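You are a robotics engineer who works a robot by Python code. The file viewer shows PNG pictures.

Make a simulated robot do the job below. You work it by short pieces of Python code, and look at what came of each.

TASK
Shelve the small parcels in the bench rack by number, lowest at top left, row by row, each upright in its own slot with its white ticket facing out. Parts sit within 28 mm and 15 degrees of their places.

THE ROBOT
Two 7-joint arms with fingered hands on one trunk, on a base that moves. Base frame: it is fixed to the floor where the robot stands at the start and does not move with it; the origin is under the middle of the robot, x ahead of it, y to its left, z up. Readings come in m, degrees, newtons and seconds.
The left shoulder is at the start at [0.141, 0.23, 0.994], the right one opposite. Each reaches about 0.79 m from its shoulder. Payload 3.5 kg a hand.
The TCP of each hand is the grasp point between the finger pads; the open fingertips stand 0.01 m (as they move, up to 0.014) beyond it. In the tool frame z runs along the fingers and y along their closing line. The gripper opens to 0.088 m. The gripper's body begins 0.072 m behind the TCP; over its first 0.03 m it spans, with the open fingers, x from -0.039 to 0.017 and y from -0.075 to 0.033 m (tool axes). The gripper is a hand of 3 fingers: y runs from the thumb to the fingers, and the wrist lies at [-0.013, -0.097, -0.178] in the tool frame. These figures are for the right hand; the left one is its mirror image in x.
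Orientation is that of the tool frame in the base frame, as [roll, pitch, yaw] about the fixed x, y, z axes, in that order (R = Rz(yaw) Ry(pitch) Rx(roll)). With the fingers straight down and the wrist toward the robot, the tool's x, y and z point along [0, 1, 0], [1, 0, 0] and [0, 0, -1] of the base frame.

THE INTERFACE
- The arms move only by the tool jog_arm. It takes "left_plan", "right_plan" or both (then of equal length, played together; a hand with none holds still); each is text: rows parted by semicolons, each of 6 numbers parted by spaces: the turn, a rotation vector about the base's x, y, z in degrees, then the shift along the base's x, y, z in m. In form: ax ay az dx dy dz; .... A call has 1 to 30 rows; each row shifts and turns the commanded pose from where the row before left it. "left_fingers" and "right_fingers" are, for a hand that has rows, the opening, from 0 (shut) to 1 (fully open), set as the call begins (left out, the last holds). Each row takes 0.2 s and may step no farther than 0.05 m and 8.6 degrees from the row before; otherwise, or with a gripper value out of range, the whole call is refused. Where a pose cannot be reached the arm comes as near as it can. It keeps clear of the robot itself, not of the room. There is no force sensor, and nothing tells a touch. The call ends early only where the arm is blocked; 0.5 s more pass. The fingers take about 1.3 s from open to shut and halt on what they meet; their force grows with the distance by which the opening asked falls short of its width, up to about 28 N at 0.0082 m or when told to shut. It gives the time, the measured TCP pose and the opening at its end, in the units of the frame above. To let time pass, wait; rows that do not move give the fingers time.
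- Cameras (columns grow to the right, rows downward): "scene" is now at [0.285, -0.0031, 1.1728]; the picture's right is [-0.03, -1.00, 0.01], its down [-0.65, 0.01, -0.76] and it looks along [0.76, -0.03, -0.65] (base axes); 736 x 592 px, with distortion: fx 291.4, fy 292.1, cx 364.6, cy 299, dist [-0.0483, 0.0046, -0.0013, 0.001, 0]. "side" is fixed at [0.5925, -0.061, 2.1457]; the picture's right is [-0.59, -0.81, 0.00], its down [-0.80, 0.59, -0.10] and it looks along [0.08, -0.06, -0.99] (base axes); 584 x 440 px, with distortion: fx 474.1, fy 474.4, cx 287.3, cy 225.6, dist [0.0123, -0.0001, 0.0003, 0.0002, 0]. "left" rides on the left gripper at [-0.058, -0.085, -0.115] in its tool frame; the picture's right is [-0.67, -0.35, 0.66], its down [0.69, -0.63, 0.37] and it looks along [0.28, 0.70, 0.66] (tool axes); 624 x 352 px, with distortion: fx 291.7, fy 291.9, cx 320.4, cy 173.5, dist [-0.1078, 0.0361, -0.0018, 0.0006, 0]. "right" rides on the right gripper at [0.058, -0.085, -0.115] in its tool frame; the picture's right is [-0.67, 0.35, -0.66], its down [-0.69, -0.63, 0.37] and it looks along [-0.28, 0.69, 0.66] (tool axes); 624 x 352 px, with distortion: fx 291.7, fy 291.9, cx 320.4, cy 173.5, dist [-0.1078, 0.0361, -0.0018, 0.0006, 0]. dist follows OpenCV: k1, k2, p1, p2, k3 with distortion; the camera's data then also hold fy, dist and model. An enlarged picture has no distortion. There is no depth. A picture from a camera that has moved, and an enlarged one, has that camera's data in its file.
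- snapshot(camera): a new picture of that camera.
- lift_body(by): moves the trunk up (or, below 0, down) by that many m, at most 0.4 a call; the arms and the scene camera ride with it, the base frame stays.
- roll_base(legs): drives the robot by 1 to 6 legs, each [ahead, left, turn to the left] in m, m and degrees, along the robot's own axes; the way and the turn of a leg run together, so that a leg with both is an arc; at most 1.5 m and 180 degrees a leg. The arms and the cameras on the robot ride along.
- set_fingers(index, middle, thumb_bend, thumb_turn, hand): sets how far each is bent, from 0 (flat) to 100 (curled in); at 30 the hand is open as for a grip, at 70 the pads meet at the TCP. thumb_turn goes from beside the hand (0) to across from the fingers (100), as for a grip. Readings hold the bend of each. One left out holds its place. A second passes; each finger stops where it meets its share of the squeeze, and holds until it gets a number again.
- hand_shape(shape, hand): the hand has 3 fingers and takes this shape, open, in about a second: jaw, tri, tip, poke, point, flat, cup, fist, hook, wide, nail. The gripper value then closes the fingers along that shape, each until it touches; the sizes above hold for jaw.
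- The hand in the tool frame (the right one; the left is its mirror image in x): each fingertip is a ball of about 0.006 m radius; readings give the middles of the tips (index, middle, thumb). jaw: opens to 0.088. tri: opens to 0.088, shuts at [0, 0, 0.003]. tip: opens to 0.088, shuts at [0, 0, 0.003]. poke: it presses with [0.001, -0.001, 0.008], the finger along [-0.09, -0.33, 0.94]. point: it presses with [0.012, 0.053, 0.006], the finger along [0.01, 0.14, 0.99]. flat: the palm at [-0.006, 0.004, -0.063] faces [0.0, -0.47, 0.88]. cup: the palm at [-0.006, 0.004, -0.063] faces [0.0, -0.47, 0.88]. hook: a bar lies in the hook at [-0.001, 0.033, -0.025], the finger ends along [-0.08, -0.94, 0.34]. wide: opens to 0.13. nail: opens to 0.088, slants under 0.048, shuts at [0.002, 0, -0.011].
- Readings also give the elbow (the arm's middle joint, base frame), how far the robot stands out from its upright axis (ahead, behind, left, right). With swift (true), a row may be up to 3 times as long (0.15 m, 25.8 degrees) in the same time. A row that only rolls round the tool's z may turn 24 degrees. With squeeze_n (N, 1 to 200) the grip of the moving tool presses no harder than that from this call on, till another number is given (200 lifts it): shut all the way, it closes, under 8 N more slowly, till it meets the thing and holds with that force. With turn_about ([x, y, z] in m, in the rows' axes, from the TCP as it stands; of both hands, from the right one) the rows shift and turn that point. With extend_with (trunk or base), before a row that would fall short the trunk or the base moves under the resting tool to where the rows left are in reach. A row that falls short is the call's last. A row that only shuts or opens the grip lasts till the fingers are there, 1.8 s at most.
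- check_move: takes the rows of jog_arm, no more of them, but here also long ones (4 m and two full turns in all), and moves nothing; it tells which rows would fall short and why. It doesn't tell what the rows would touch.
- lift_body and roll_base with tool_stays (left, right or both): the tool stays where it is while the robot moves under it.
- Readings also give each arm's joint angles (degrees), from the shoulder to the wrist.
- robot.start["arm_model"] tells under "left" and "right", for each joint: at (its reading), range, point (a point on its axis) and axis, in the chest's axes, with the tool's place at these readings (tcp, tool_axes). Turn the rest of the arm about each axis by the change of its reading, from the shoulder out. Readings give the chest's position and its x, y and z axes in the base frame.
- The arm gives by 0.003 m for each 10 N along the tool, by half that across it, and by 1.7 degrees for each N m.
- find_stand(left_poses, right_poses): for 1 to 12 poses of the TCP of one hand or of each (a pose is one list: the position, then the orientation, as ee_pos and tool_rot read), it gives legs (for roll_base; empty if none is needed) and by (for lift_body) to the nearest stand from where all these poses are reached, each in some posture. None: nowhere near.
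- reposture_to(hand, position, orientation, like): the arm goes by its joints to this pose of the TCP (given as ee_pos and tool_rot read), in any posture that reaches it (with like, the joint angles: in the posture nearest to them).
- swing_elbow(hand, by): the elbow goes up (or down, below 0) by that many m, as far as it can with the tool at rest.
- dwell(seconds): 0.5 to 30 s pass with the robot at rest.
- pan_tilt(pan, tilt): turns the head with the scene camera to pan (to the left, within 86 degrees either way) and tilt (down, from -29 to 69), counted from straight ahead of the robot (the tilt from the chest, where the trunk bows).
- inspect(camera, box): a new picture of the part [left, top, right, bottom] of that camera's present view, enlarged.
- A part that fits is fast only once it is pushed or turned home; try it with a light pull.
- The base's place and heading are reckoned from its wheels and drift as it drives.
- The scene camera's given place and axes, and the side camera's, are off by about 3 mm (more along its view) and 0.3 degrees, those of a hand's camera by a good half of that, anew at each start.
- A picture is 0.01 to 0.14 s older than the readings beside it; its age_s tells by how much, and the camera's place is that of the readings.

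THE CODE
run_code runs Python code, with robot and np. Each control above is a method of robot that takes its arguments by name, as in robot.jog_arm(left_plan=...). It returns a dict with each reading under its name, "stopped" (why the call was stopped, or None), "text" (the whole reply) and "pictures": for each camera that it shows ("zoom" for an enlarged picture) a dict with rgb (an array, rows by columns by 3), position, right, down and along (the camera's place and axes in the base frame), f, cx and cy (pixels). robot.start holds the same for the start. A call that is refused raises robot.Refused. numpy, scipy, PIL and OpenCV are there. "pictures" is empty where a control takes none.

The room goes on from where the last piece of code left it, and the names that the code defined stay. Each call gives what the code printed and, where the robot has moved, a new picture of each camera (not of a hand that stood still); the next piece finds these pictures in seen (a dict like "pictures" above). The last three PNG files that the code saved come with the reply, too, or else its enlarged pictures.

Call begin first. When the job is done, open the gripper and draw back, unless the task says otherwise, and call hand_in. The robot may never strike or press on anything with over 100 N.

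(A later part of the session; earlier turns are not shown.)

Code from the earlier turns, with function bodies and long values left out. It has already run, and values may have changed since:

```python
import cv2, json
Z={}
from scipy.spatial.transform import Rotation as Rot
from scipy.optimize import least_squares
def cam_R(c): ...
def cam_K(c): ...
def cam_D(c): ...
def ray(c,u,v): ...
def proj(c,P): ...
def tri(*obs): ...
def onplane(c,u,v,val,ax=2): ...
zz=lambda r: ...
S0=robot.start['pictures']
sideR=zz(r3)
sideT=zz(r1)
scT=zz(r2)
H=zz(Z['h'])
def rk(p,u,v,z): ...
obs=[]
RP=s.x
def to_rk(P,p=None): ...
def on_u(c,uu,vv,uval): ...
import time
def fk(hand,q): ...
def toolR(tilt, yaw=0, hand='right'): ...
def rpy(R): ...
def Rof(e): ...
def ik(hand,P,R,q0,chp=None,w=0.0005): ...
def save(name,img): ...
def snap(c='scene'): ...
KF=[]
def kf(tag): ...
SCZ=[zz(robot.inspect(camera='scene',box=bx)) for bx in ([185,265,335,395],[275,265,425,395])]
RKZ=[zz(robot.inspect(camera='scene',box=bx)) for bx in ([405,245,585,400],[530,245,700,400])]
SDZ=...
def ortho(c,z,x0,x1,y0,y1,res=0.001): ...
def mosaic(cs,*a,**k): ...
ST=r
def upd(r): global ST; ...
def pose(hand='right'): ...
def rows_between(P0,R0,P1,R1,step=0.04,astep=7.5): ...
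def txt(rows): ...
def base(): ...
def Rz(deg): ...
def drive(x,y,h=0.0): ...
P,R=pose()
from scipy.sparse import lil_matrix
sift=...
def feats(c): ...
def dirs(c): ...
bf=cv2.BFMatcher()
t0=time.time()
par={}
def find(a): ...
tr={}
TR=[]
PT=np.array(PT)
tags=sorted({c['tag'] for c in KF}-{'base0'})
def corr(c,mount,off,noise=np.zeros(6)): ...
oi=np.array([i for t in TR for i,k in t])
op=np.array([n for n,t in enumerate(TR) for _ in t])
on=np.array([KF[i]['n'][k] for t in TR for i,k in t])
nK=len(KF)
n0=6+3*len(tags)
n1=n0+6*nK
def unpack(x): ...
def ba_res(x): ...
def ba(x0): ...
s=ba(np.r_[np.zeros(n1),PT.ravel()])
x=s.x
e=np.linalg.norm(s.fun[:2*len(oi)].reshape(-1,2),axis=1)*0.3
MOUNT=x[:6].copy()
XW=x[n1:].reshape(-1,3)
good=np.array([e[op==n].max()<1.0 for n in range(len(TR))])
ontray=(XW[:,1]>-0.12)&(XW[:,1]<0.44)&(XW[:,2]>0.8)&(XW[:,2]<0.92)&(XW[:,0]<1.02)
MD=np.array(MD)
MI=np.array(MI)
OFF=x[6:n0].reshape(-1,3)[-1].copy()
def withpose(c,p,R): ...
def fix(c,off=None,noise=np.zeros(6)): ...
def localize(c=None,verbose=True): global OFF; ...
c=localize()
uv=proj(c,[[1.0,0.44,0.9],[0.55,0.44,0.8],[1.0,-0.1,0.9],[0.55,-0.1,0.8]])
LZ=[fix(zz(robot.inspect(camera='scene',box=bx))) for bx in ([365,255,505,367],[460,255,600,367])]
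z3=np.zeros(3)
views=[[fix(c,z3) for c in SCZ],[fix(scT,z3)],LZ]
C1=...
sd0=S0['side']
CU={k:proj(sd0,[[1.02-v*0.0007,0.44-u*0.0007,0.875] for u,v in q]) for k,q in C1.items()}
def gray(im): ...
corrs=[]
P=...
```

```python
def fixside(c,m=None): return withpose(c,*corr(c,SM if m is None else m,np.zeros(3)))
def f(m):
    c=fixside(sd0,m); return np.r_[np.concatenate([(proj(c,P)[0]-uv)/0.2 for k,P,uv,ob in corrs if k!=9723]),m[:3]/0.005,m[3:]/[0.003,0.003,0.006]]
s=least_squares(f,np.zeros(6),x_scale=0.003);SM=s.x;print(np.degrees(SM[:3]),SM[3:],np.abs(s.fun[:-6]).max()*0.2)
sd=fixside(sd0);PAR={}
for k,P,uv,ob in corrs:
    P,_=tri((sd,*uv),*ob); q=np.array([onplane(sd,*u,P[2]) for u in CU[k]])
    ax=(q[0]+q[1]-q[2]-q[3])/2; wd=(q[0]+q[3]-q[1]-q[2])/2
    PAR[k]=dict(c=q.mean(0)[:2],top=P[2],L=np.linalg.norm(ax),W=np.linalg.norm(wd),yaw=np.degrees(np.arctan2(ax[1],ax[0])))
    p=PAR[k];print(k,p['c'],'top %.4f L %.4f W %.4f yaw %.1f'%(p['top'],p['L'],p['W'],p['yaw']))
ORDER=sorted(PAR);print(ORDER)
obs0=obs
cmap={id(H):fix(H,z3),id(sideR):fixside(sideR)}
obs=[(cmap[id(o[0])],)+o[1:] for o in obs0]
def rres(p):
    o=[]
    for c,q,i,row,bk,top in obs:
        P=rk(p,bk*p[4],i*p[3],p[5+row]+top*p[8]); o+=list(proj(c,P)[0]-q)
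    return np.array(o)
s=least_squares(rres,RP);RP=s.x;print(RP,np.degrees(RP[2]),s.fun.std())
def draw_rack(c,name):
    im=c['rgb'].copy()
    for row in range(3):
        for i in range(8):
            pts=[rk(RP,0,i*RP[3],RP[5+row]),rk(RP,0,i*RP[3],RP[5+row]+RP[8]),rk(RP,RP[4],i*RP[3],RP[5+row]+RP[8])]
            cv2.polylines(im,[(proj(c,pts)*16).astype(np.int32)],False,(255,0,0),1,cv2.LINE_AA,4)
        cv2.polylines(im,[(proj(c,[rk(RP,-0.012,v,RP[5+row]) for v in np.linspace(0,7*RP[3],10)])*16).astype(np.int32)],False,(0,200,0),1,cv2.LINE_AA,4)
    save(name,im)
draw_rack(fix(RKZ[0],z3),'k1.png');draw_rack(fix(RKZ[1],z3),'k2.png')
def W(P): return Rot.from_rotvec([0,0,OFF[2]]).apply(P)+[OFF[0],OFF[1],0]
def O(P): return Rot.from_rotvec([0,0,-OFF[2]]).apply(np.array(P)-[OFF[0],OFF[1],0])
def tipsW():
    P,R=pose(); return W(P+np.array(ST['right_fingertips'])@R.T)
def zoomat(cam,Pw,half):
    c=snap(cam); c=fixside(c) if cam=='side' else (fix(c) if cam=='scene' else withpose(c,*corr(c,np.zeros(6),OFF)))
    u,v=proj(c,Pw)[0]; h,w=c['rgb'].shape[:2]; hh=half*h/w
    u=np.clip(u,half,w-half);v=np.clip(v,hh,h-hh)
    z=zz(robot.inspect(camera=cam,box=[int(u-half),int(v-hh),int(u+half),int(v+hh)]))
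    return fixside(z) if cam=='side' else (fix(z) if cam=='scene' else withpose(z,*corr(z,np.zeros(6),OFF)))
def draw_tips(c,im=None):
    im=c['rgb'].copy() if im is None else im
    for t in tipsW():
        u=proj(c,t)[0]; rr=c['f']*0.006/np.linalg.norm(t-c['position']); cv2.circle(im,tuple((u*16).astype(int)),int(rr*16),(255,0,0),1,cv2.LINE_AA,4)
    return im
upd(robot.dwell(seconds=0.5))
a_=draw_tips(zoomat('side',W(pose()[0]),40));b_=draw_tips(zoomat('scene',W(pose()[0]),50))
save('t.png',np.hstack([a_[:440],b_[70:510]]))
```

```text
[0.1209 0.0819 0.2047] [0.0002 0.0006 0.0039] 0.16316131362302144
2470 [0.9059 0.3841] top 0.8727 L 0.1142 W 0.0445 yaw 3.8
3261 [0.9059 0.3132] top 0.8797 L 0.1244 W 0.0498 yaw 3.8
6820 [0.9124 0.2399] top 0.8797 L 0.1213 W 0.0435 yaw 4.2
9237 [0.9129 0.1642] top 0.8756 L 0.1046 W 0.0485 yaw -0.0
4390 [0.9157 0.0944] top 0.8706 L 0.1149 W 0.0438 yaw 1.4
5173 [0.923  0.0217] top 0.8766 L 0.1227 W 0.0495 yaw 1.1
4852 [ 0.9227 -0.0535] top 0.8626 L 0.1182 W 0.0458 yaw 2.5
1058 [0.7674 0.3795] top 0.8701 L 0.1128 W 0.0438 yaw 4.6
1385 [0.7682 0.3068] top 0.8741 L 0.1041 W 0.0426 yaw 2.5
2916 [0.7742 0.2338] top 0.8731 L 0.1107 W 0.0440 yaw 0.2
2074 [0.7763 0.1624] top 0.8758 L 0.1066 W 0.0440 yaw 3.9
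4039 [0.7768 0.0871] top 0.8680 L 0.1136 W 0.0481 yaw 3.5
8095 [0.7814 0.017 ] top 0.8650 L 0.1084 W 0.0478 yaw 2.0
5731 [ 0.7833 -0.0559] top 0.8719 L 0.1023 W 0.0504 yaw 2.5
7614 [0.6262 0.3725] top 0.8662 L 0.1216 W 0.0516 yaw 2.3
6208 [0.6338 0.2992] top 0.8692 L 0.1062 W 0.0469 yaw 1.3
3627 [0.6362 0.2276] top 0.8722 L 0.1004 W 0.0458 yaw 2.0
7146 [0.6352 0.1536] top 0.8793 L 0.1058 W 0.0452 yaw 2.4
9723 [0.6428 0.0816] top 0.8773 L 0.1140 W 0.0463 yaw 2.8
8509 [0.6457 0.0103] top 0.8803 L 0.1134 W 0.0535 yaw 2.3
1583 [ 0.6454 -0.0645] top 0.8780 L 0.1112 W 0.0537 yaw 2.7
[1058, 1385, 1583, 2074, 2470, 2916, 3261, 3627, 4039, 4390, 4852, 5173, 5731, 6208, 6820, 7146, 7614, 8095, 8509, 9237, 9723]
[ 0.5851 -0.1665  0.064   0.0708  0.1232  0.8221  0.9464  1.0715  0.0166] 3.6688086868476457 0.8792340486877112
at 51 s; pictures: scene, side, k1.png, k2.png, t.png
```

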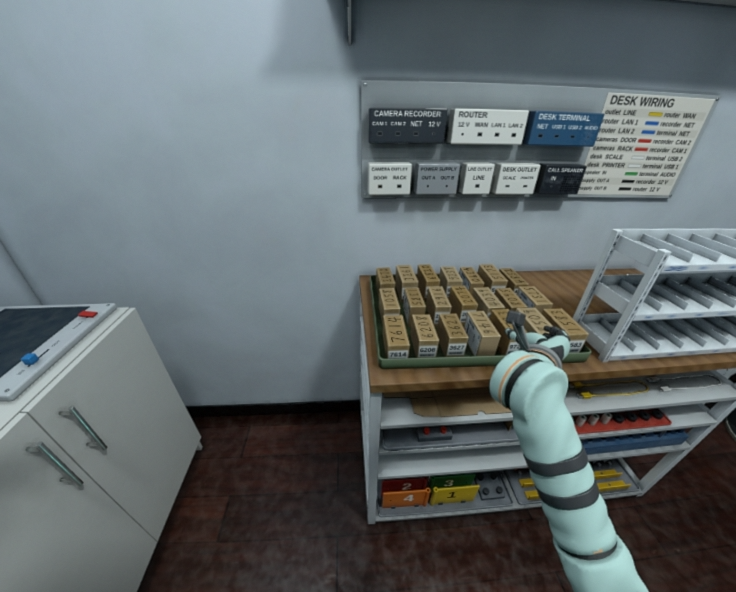

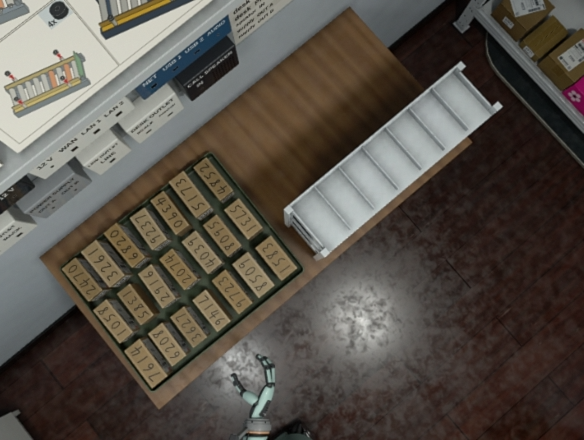

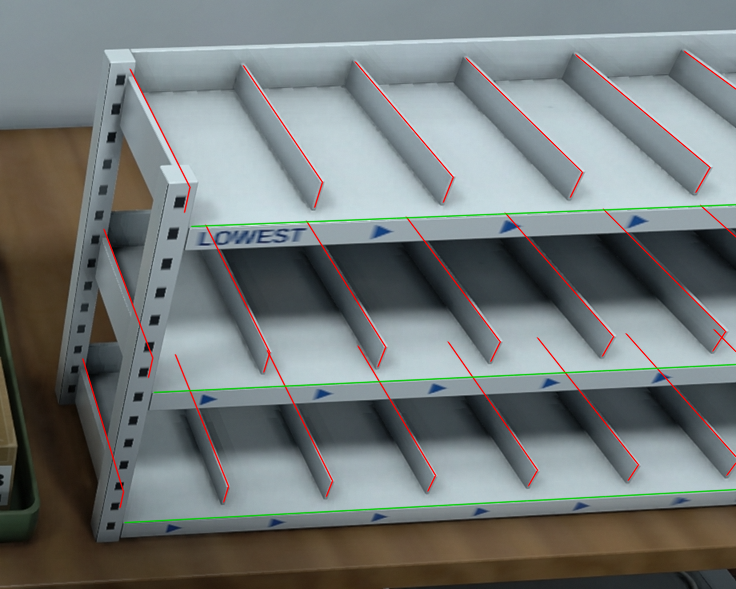

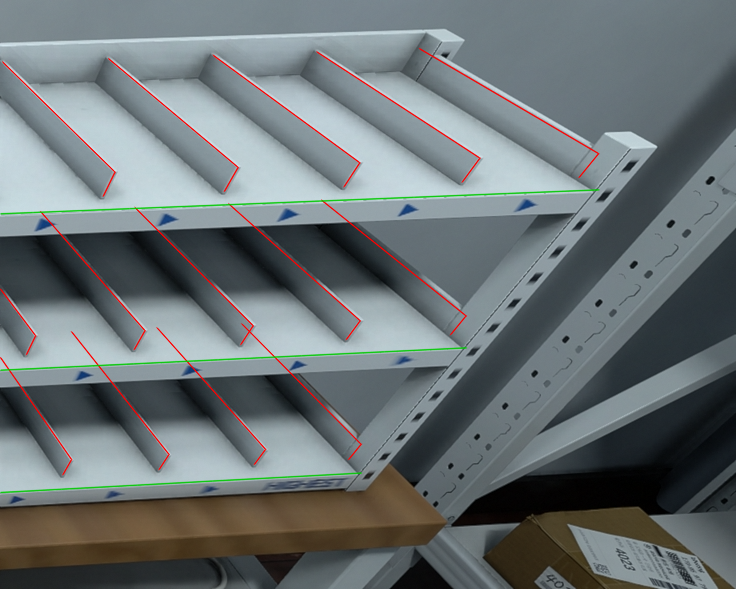

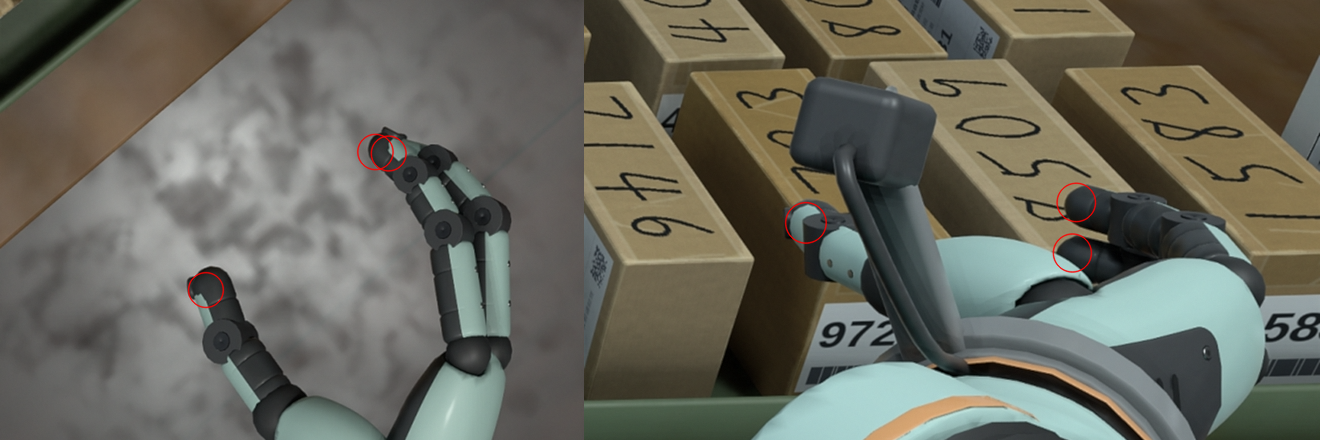

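```python
BIAS=np.array([0.0,-0.001,0.0])   # true tips minus read tips
TILT=25; G=0.022; FLOOR=0.8055
def RW(): return Rot.from_rotvec([0,0,OFF[2]]).as_matrix()
def poseW():
    P,R=pose(); return W(P)+BIAS,RW()@R
def move(way,fingers=None,step=0.04,tol=0.001,squeeze=None,fixn=1):
    # way: list of (Pw,Rw[,step])
    if isinstance(way,tuple): way=[way]
    P,R=pose();rows=[]
    for w_ in way:
        P1=O(np.array(w_[0])-BIAS);R1=RW().T@w_[1]
        rows+=rows_between(P,R,P1,R1,step=w_[2] if len(w_)>2 else step);P,R=P1,R1
    kw={}
    if fingers is not None: kw['right_fingers']=float(fingers)
    if squeeze is not None: kw['squeeze_n']=squeeze
    for i in range(0,len(rows),30):
        r=upd(robot.jog_arm(right_plan=txt(rows[i:i+30]),**kw))
        if r['stopped']: raise RuntimeError('stopped: '+r['text'])
    for k in range(fixn+1):
        Pm,Rm=pose();e=np.linalg.norm(Pm-P);ea=np.degrees(Rot.from_matrix(R@Rm.T).magnitude())
        if e>0.012 or ea>4: raise RuntimeError('far off %s %.1f\n'%(Pm-P,ea)+ST['text'])
        if (e<tol and ea<0.6) or k==fixn: break
        upd(robot.jog_arm(right_plan=txt(rows_between(Pm,Rm,P,R))))
    return (Pm-P)*1e3,round(ea,2)
def grip(v,squeeze=None):
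    kw={} if squeeze is None else {'squeeze_n':squeeze}
    upd(robot.jog_arm(right_plan='0 0 0 0 0 0',right_fingers=float(v),**kw)); return ST['right_width']
def dirv(yaw): return np.array([np.cos(np.radians(yaw)),np.sin(np.radians(yaw)),0])
def box_pts(p):
    d=dirv(p['yaw']);n=dirv(p['yaw']+90);c=np.r_[p['c'],0];bot=p.get('bot',FLOOR)
    return np.array([c+a*d*p['L']/2+b*n*p['W']/2+[0,0,z] for z in (p['top'],bot) for a,b in ((1,1),(1,-1),(-1,-1),(-1,1))])
EDG=[(0,1),(1,2),(2,3),(3,0),(4,5),(5,6),(6,7),(7,4),(0,4),(1,5),(2,6),(3,7)]
def draw_box(c,B,im=None,col=(0,255,0)):
    im=c['rgb'].copy() if im is None else im
    for a,b in EDG: cv2.polylines(im,[(proj(c,np.linspace(B[a],B[b],6))*16).astype(np.int32)],False,col,1,cv2.LINE_AA,4)
    return im
def driveW(x,y,h=0.0):
    o=O([x,y,0]); drive(o[0],o[1],h-np.degrees(OFF[2]))
def baseW(): return W([*base()[:2],0])
def grasp_pose(p):
    d=dirv(p['yaw']); Gp=np.r_[p['c'],0]-d*(p['L']/2-G); Gp[2]=min(FLOOR+0.045,p['top']-0.016)
    return Gp,toolR(TILT,p['yaw'])
def opening(w): return min(1,(w+0.0008)/0.088)
# tray rim and floor
print('rim',tri((fix(scT,z3),699,408),(fixside(sideT),501,222)))
sct=fix(scT,z3)
for k,uv in [(8509,(528,414)),(1583,(619,409)),(9723,(445,417))]:
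    B=box_pts(PAR[k]);zs=np.linspace(0.79,0.83,81);e_=[np.linalg.norm(proj(sct,[B[7,0],B[7,1],z])[0]-uv) for z in zs];print(k,zs[np.argmin(e_)],min(e_))
k=1583;Gp,Rg=grasp_pose(PAR[k])
driveW(-0.10,Gp[1]+0.28);localize()
print(move((Gp-Rg[:,2]*0.11,Rg),fingers=opening(PAR[k]['W']+0.006)))
print(move((Gp-Rg[:,2]*0.04,Rg),step=0.025))
print(ST['text'])
def look(B=None,P=None,name='t.png',h1=40,h2=50):
    P=poseW()[0] if P is None else P
    ims=[]
    for cam,hf in (('side',h1),('scene',h2)):
        c=zoomat(cam,P,hf);im=c['rgb'].copy()
        if B is not None: draw_box(c,B,im)
        ims.append(im)
    save(name,np.hstack([ims[0][:436],ims[1][76:512]]))
look(box_pts(PAR[k]))
```

```text
rim (array([ 0.5761, -0.1042,  0.8288]), np.float64(0.00015449359802508704))
8509 0.8105 0.9026173389213225
1583 0.8145 0.6099166258825235
9723 0.8125 2.008542722803719
loc: inl 344/435 off 0.7 0.4 mm -0.38 deg [-0.03  0.01  0.09]
(array([ 0.4212, -0.4134, -0.188 ]), np.float64(0.51))
(array([ 0.3691, -0.0802,  0.6953]), np.float64(0.26))
clock: 55.3
left_ee_pos: [0.214, 0.5423, 1.1536]
left_tool_rot: [-179.7, 0.3, 90.5]
left_width: 0.0879
left_shape: jaw
left_bend: [30.0, 30.0, 30.0, 97.0]
left_fingertips: [[-0.005, 0.0485, 0.0014], [0.0093, 0.0502, 0.003], [-0.0004, -0.0503, 0.0017]]
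left_joint angles: [90.9, 133.8, -34.9, 133.6, 148.8, -93.1, 65.2]
left_elbow: [-0.109, 0.7057, 1.2258]
right_ee_pos: [0.5757, -0.0633, 0.8681]
right_tool_rot: [179.7, -64.8, 3.2]
right_width: 0.0585
right_shape: jaw
right_bend: [42.0, 43.0, 44.0, 99.0]
right_fingertips: [[0.0051, 0.0366, 0.0024], [-0.009, 0.0361, 0.0033], [0.0006, -0.0366, 0.0015]]
right_joint angles: [39.2, 14.8, -9.6, 92.7, 116.8, 87.5, -76.3]
right_elbow: [0.1512, -0.0753, 0.8387]
right joints allow a turn about the tool's z of: [250.0, -240.0]
trunk travel left (down, up): [-0.173, 0.281]
robot x, y, heading: [-0.102, 0.2128, 0.4]
stands out: [0.691, 0.248, 0.572, 0.349]
chest position: [-0.0655, 0.2136, 1.092]
chest axes: [[0.9777, 0.0067, -0.2101], [-0.0071, 1.0, -0.0008], [0.2101, 0.0023, 0.9777]]
head pan, tilt: [-0.1, 20.1]
at 55 s; pictures: scene, right, left, side, t.png
```

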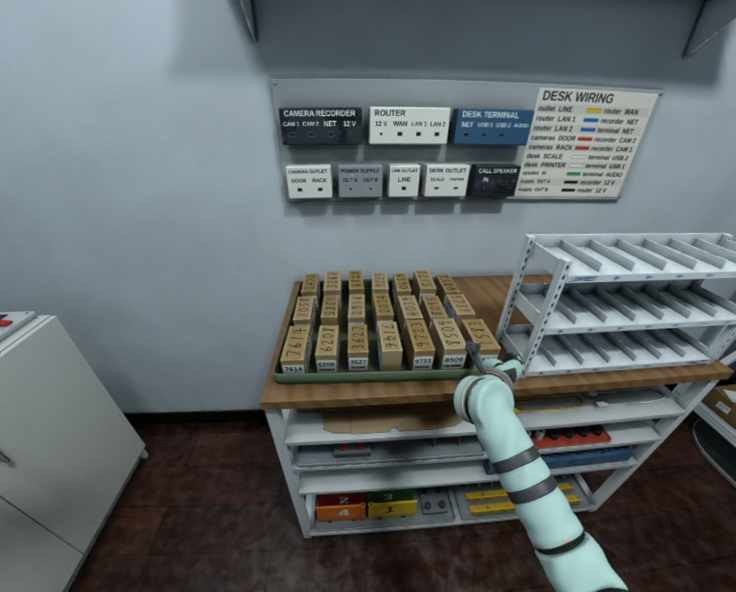

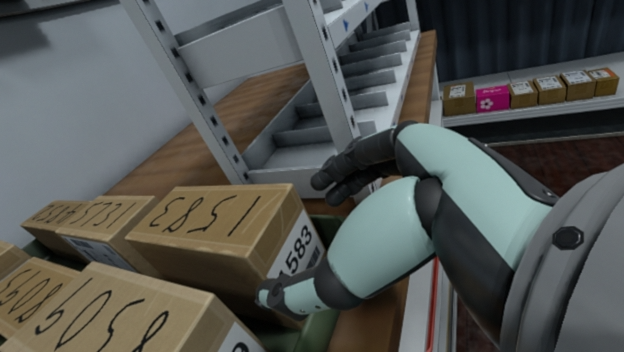

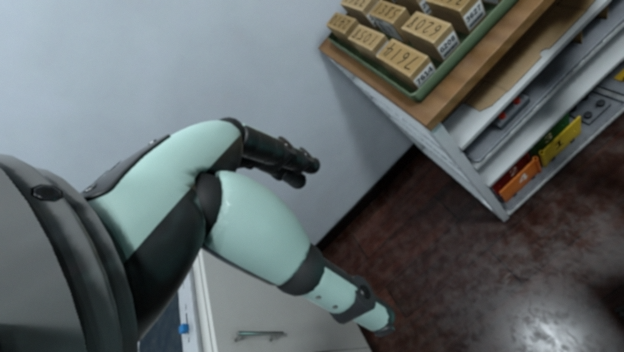

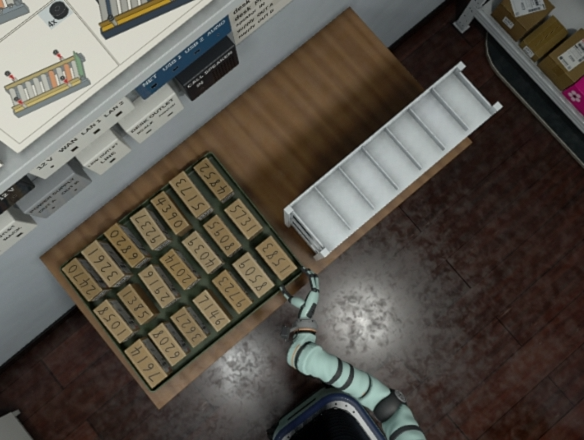

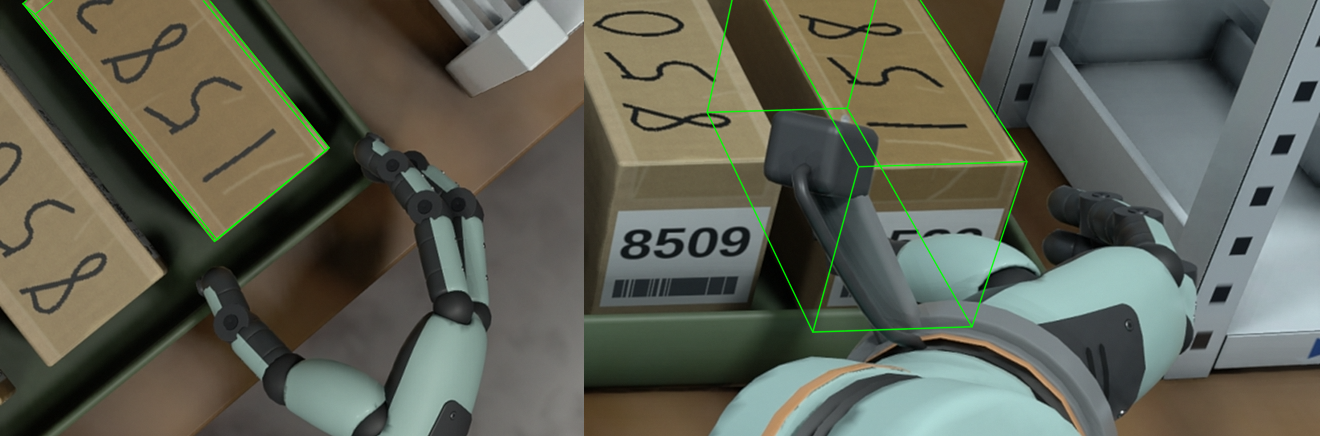

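```python
ze=fix(zz(Z['e']),z3)
for kk,uv in [(2074,(112,494)),(9237,(153,322)),(4039,(291,497))]:
    B=box_pts(PAR[kk]);zs=np.linspace(0.79,0.83,81);e_=[np.linalg.norm(proj(ze,[B[6,0],B[6,1],z])[0]-uv) for z in zs];print(kk,zs[np.argmin(e_)],min(e_))
print(move((Gp,Rg),step=0.015))
print('width',grip(0,squeeze=25),ST['right_fingertips'],ST['right_bend'])
Pg,Rg_=poseW(); HELD=(box_pts(PAR[k])-Pg)@Rg_
def heldW():
    P,R=poseW(); return HELD@R.T+P
HC0=snap('right')
print(move((Gp+[0,0,0.05],Rg),step=0.015),ST['right_width'],ST['right_fingertips'])
look(heldW(),P=heldW().mean(0),h1=45,h2=55)
HC1=snap('right'); save('hc.png',np.hstack([HC0['rgb'],HC1['rgb']]))
```

```text
2074 0.8045 1.7917910766115936
9237 0.804 0.20106423759255085
4039 0.8045 0.07287247999541552
(array([-0.7321,  0.4959, -0.8   ]), np.float64(0.31))
width 0.0434 [[0.0055, 0.0298, 0.0022], [-0.0088, 0.0297, 0.0034], [0.0002, -0.0303, 0.0022]] [48.0, 48.0, 55.0, 100.0]
(array([ 0.0679,  0.8959, -0.4   ]), np.float64(0.55)) 0.0426 [[0.0041, 0.0293, 0.0026], [-0.0102, 0.0303, 0.003], [0.0002, -0.0303, 0.0022]]
at 60 s; pictures: scene, right, side, t.png, hc.png
```

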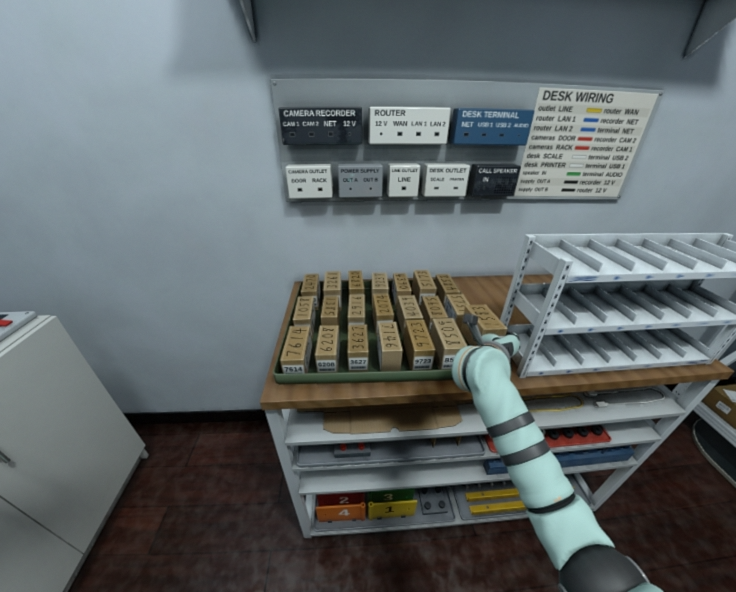

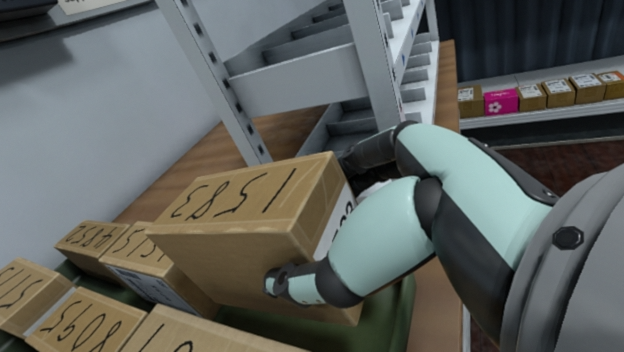

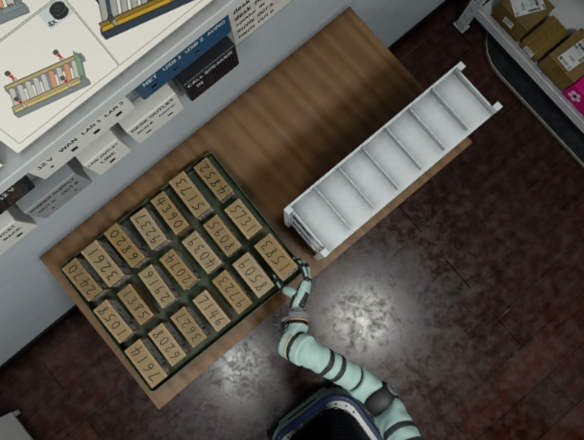

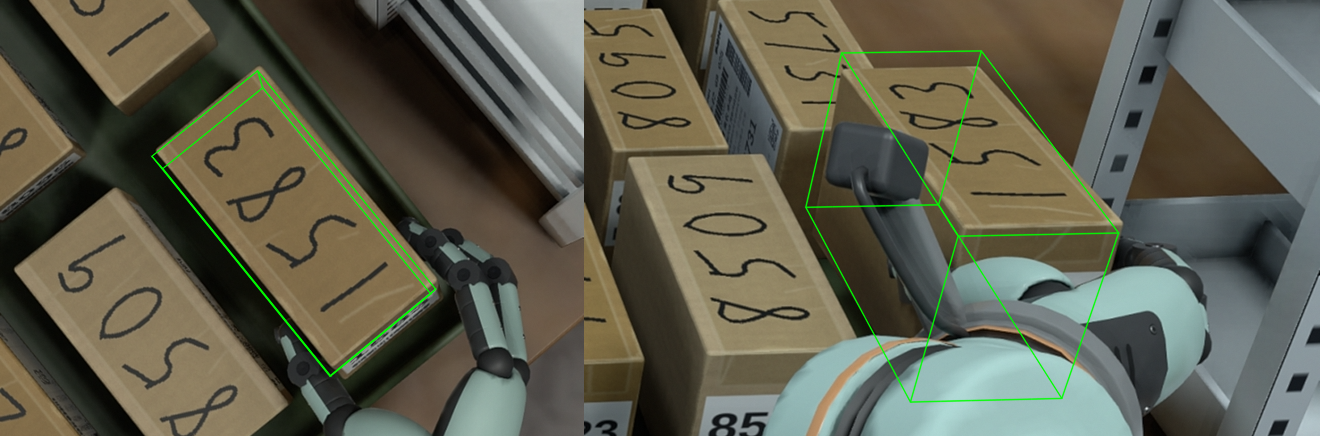

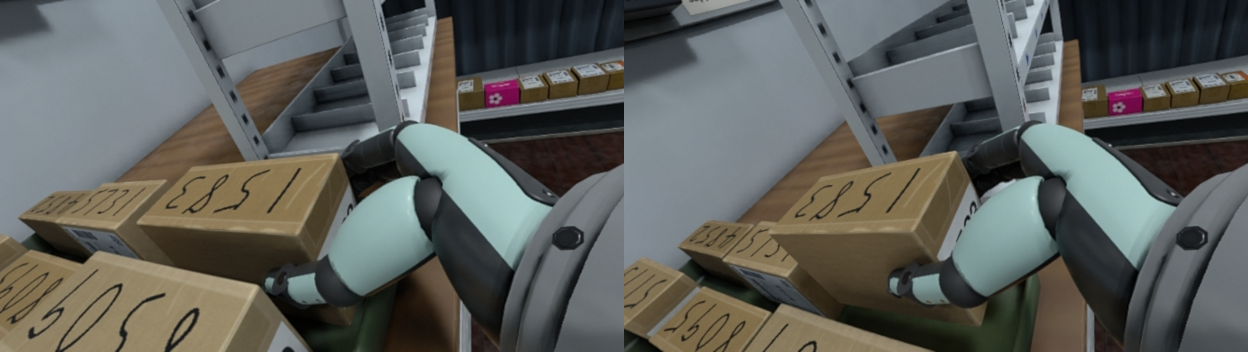

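```python
FLOOR=0.8045
SDW=[fixside(c) for c in SDZ]
def box_T(p): return np.r_[p['c'],p['top']],Rz(p['yaw'])
def grid(p,m=0.0):
    a=np.arange(-p['L']/2-m+0.001,p['L']/2+m-0.0005,0.001);b=np.arange(-p['W']/2-m+0.001,p['W']/2+m-0.0005,0.001)
    A,B=np.meshgrid(a,b,indexing='ij');return np.stack([A,B,0*A],-1)
def sample(c,Pts,g=None):
    if g is None:
        if 'g' not in c: c['g']=cv2.GaussianBlur(gray(c['rgb']),(0,0),0.8)
        g=c['g']
    uv=proj(c,Pts.reshape(-1,3))
    from scipy.ndimage import map_coordinates
    return map_coordinates(g,[uv[:,1],uv[:,0]],order=1,mode='nearest').reshape(Pts.shape[:2])
TPL={}
for kk,p in PAR.items():
    t,R=box_T(p);Pts=grid(p)@R.T+t
    def mg(c):
        uv=proj(c,Pts.reshape(-1,3));h,w=c['rgb'].shape[:2];return min(uv.min(),w-uv[:,0].max(),h-uv[:,1].max())
    c=max(SDW,key=mg);TPL[kk]=sample(c,Pts)
    if mg(c)<0:print('clip',kk,mg(c))
def nrm(I,s):
    I=np.log(I.astype(np.float32)+5);I=cv2.GaussianBlur(I,(0,0),s)-cv2.GaussianBlur(I,(0,0),max(4*s,6));I-=I.mean();return I/(np.linalg.norm(I)+1e-9)
def fitbox(k,cams,t,R,dof=(0,1,2,3,4,5),sig=(3,1.8,1.0),starts=None):
    g=grid(PAR[k]);dof=list(dof)
    def T(p):
        q=np.zeros(6);q[dof]=p;return t+q[:3]*1e-3,R@Rot.from_rotvec(np.radians(q[3:])).as_matrix()
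    def f(p,s,tp):
        tt,RR=T(p);Pts=g@RR.T+tt
        return np.concatenate([(nrm(sample(c,Pts),s)-tp).ravel() for c in cams]+[p*0.003])
    def jac(p,s,tp): return np.stack([(f(p+e*0.2,s,tp)-f(p-e*0.2,s,tp))/0.4 for e in np.eye(len(p))],1)
    p=np.zeros(len(dof))
    if starts is not None:
        tp=nrm(TPL[k],sig[0]);p=min((np.array(s_,float) for s_ in starts),key=lambda q:np.sum(f(q,sig[0],tp)**2))
    for s in sig:
        tp=nrm(TPL[k],s);p=least_squares(f,p,jac=jac,args=(s,tp),max_nfev=15,xtol=1e-3).x
    tt,RR=T(p);sc=[round(float((nrm(sample(c,g@RR.T+tt),1.0)*tp).sum()),2) for c in cams]
    return tt,RR,sc
def corners(k,t,R):
    p=PAR[k];h=p['top0']-FLOOR
    return np.array([[a*p['L']/2,b*p['W']/2,z] for z in (0,-h) for a,b in ((1,1),(1,-1),(-1,-1),(-1,1))])@R.T+t
for p in PAR.values(): p['top0']=p['top']
HM=np.zeros(6)
def handcam(c=None):
    c=dict(snap('right') if c is None else c);p,R=corr(c,HM,OFF);return withpose(c,p+BIAS,R)
def eul(R): return Rot.from_matrix(R).as_euler('xyz',degrees=True).round(1)
t,R=box_T(PAR[k]);tt,RR,sc=fitbox(k,[handcam(HC0)],t,R);print('on tray, hand cam',(tt-t)*1e3,eul(RR),sc)
HT=(Rg_.T@(t-Pg),Rg_.T@R)
def held_T():
    P,R=poseW();return P+R@HT[0],R@HT[1]
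def measure_held(k,use_side=True,wide=True):
    global HT
    t,R=held_T();P,Rh=poseW();cams=[handcam()]
    if use_side: cams.append(zoomat('side',t,45))
    best=None
    for a in ((0,4,8,12,18,-4) if wide else (0,)):
        Q=Rot.from_rotvec(R[:,1]*np.radians(a)).as_matrix();t1,R1=P+Q@(t-P),Q@R
        sc=sum((nrm(sample(c,grid(PAR[k])@R1.T+t1),3)*nrm(TPL[k],3)).sum() for c in cams)
        if best is None or sc>best[0]:best=(sc,t1,R1)
    tt,RR,sc=fitbox(k,cams,best[1],best[2])
    print('held',k,'d',((tt-t)*1e3).round(1),'rpy',eul(RR),sc)
    HT=(Rh.T@(tt-P),Rh.T@RR);return cams,min(sc)
t0=time.time();measure_held(k);print(time.time()-t0)
upd(robot.dwell(seconds=4));cams,_=measure_held(k);print(ST['right_fingertips'],ST['right_width'])
B=corners(k,*held_T());save('t.png',np.hstack([draw_box(cams[0],B),draw_box(cams[1],B)[44:396]]))
```

```text
clip 1058 -3.2190554549158605
on tray, hand cam [ 3.2401  1.1911 -2.1153] [ 0.3 -0.1  3.6] [0.97]
held 1583 d [ 2.5 -2.  -1.3] rpy [4.5 6.2 3.1] [0.26, 0.95]
3.3040945529937744
held 1583 d [ 0.4 -0.  -0.2] rpy [4.3 6.2 3.2] [0.28, 0.95]
[[0.0041, 0.0293, 0.0026], [-0.0102, 0.0303, 0.003], [0.0002, -0.0303, 0.0022]] 0.0426
at 64 s; pictures: scene, side, t.png
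```

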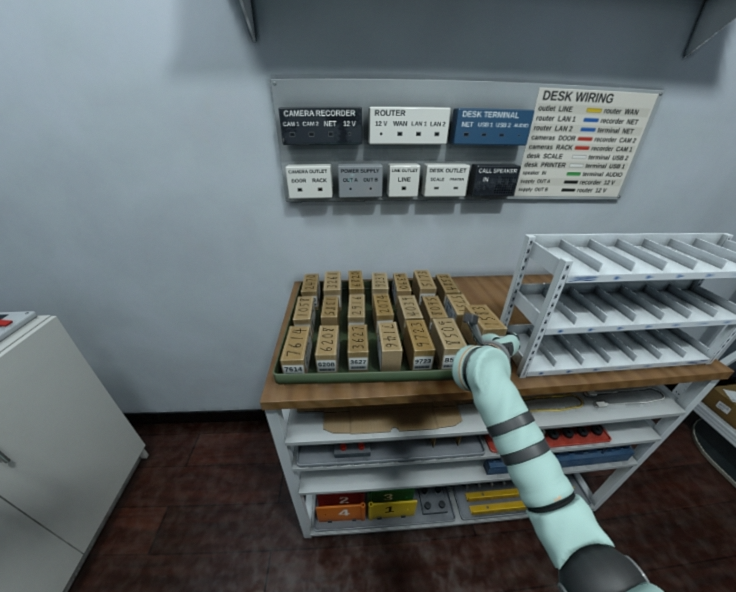

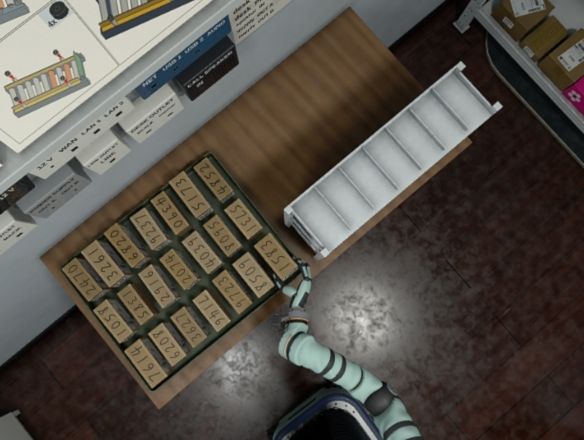

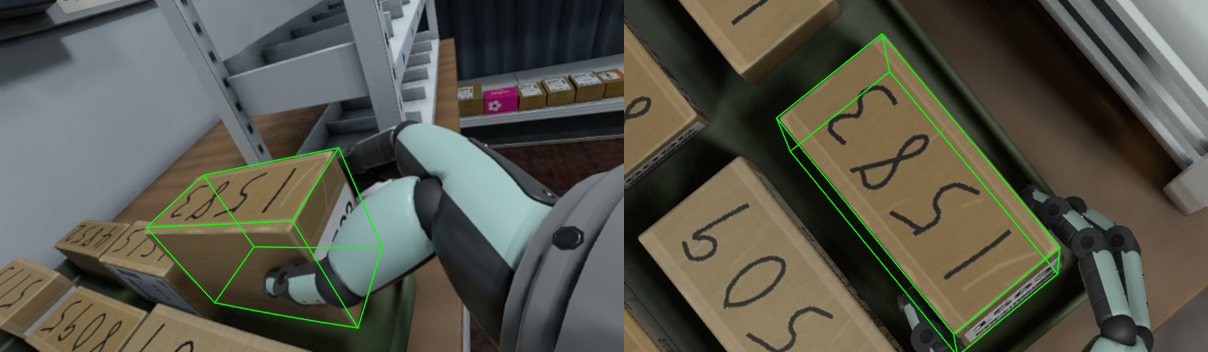

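```python
t,R=box_T(PAR[k]);c0=handcam(HC0);tt,RR,sc=fitbox(k,[c0],t,R,dof=(0,1,2))
HM=np.r_[0,0,0,cam_R(c0)@(t-tt)];print(HM,sc)
HT=(Rg_.T@(t-Pg),Rg_.T@R)
measure_held(k,use_side=False)
cams,_=measure_held(k)
B=corners(k,*held_T());save('t.png',np.hstack([draw_box(cams[0],B),draw_box(cams[1],B)[44:396]]))
```

```text
[ 0.      0.      0.      0.0026 -0.0025 -0.0019] [0.96]
held 1583 d [ 2.4 -0.8 -0.4] rpy [1.1 5.8 3.6] [0.95]
held 1583 d [ 0.4 -1.3 -0.5] rpy [1.1 5.7 3.3] [0.89, 0.96]
at 64 s; pictures: t.png
```

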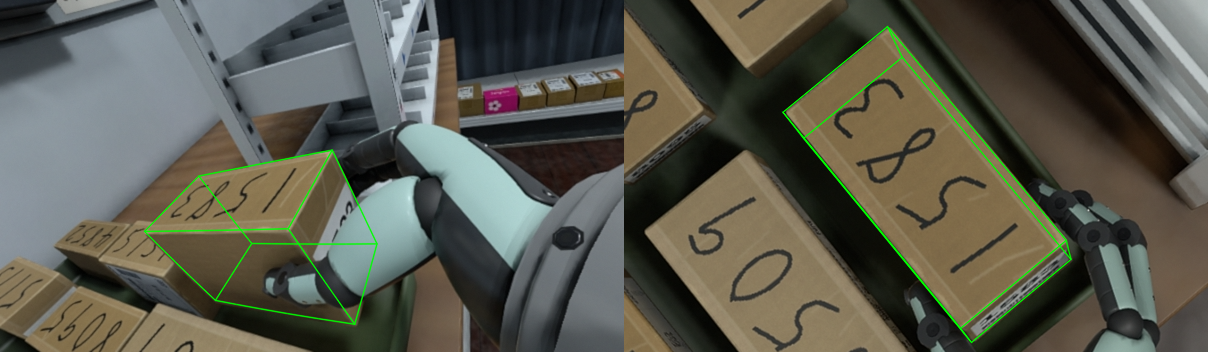

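```python
RYAW=np.degrees(RP[2]);XB=-0.09
def slot(k):
    n=ORDER.index(k);return 2-n//7,n%7
def hand_for(t,R):
    Rh=R@HT[1].T;return t-Rh@HT[0],Rh
def slot_pose(k,ufront,dz,dv=0.0):
    row,i=slot(k);p=PAR[k]
    return rk(RP,ufront+p['L']/2,(i+0.5)*RP[3]+dv,RP[5+row]+p['top0']-FLOOR+dz),Rz(RYAW)
def goto(x,y):
    b=baseW();hd=base()[2]+np.degrees(OFF[2]);pts=[]
    if abs(y-b[1])>0.1 and (b[0]>XB+0.02 or x>XB+0.02):
        if b[0]>XB+0.02: pts.append((XB,b[1]))
        if x>XB+0.02: pts.append((XB,y))
    pts.append((x,y));legs=[];cur=b[:2]
    for q in pts:
        d=Rz(-hd)[:2,:2]@(np.array(q)-cur);legs.append([float(d[0]),float(d[1]),float(-hd)]);cur=np.array(q);hd=0
    r=upd(robot.roll_base(legs=legs))
    if r['stopped']: raise RuntimeError(r['text'])
    localize()
def carry(k):
    # draw straight back, then rise to shelf level and level the parcel
    P,R=poseW();b=baseW();P1=P.copy();P1[0]=b[0]+0.52;P1[1]=P[1]-(P[0]-P1[0])*np.tan(np.radians(2.5))
    Ph,Rh=hand_for(*slot_pose(k,0,0.015));P2=np.array([P1[0],P1[1],max(Ph[2],P1[2])])
    move([(P1,R,0.03),(P2,Rh,0.035)],fixn=0)
    goto(XB,Ph[1]+0.28)
def preplace(k):
    L=PAR[k]['L'];print(move(hand_for(*slot_pose(k,-0.03-L,0.015)),step=0.03,fixn=0))
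    cams,sc=measure_held(k,wide=False)
    if sc<0.75: cams,sc=measure_held(k)
    return cams,sc
carry(k);cams,sc=preplace(k)
print(ST['right_joint angles'],ST['right_elbow'],ST['right_width'],ST['chest position'])
B=corners(k,*held_T());look(B,P=B[:2].mean(0),h1=60,h2=80)
```

```text
loc: inl 353/448 off 2.5 1.9 mm -0.42 deg [ 0.01  0.   -0.04]
(array([ 0.6396, -2.2722, -3.0205]), np.float64(0.29))
held 1583 d [ 0.4  1.9 -2.3] rpy [0.4 1.1 4. ] [0.94, 0.98]
[57.3, 14.3, 3.6, 127.6, 95.6, 135.1, -137.6] [0.2333, -0.3261, 0.9013] 0.042 [-0.0575, -0.0613, 1.0922]
at 71 s; pictures: scene, right, left, side, t.png
```

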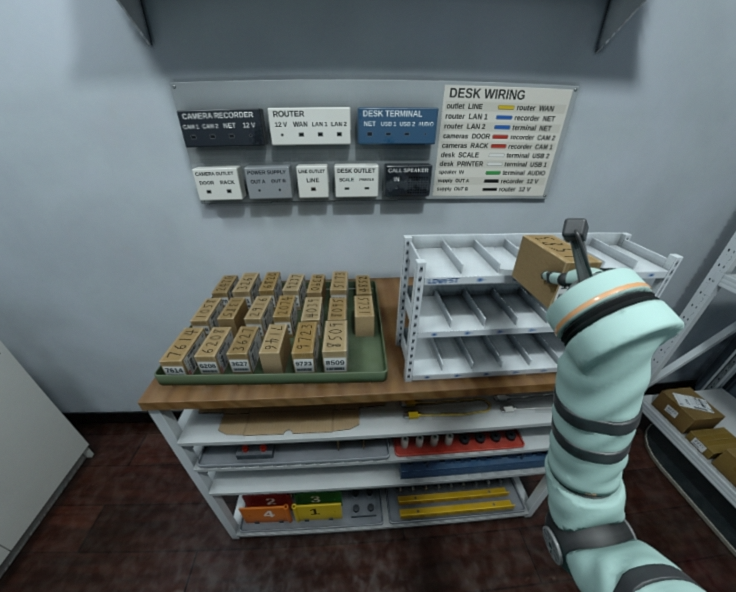

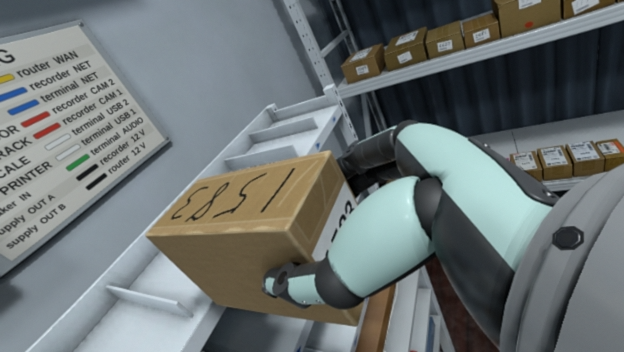

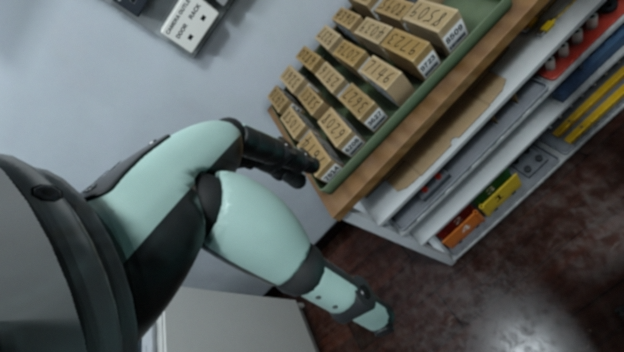

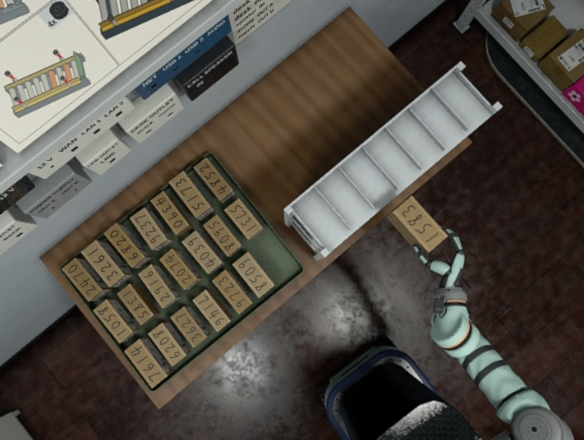

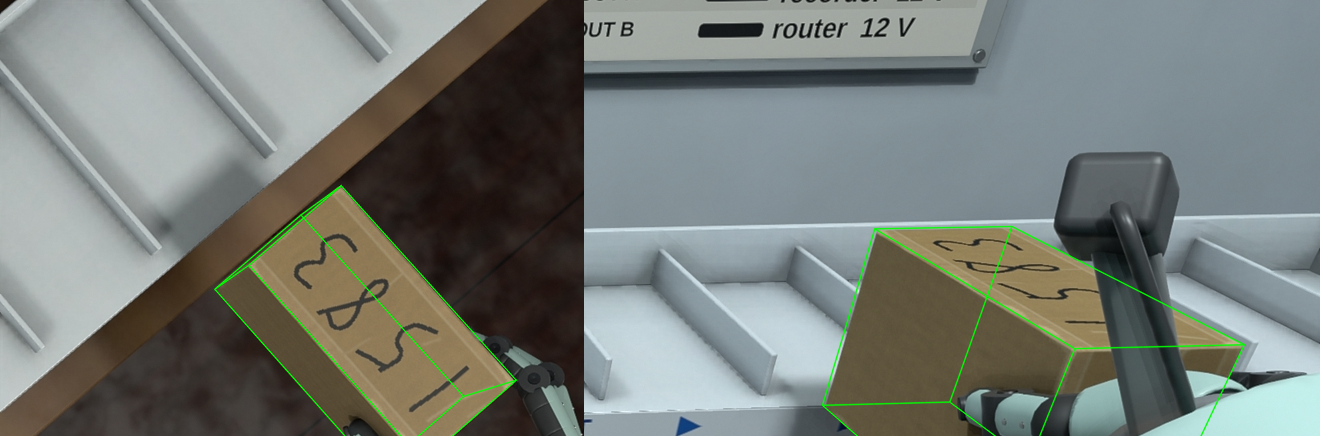

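```python
UC=0.056;DONE={}
def insert(k,ufront,dv=0.0,extra=0.007):
    p=PAR[k]
    e=move([hand_for(*slot_pose(k,-0.028-p['L'],0.015,dv))+(0.02,),hand_for(*slot_pose(k,ufront,0.013,dv))+(0.018,)],tol=0.0015)
    e2=move(hand_for(*slot_pose(k,ufront,0.0,dv)),step=0.005,fixn=0)
    print('in',e,'down',e2)
    t,R=held_T();tt,RR,sc=fitbox(k,[handcam()],t,R);print('before release',to_rk(corners(k,tt,RR)[4:].mean(0)),eul(RR),sc)
    w=grip(opening(p['W']+extra));print('open',w)
    P,R=poseW();move((P-dirv(RYAW)*0.05,R),step=0.015,fixn=0)
    return check(k,ufront,dv)
def check(k,ufront,dv=0.0):
    t,R=slot_pose(k,ufront,0,dv);row,i=slot(k);cams=[handcam()]
    if row==2: cams.append(zoomat('side',t,45))
    tt,RR,sc=fitbox(k,cams,t,R,dof=(0,1,5));q=to_rk(tt)
    print('placed',k,'row',3-row,'slot',i+1,'u %.1f dv %.1f yaw %.1f'%(q[0]*1e3,(q[1]-(i+0.5)*RP[3])*1e3,eul(RR)[2]-RYAW),sc)
    DONE[k]=(tt,RR,sc);return tt,RR
tt,RR=insert(k,UC-PAR[k]['L']/2)
look(corners(k,tt,RR),P=tt-[0.03,0,0.03],h1=60,h2=80)
```

```text
in (array([-1.8912, -1.8161,  0.7728]), np.float64(0.25)) down (array([ 0.5088,  0.8839, -1.0272]), np.float64(0.25))
before release [0.0555 0.1741 1.072 ] [1.  0.4 2.7] [0.95]
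open 0.0608
placed 1583 row 1 slot 3 u 57.1 dv -2.2 yaw -1.1 [0.89, 0.99]
at 77 s; pictures: scene, right, side, t.png
```

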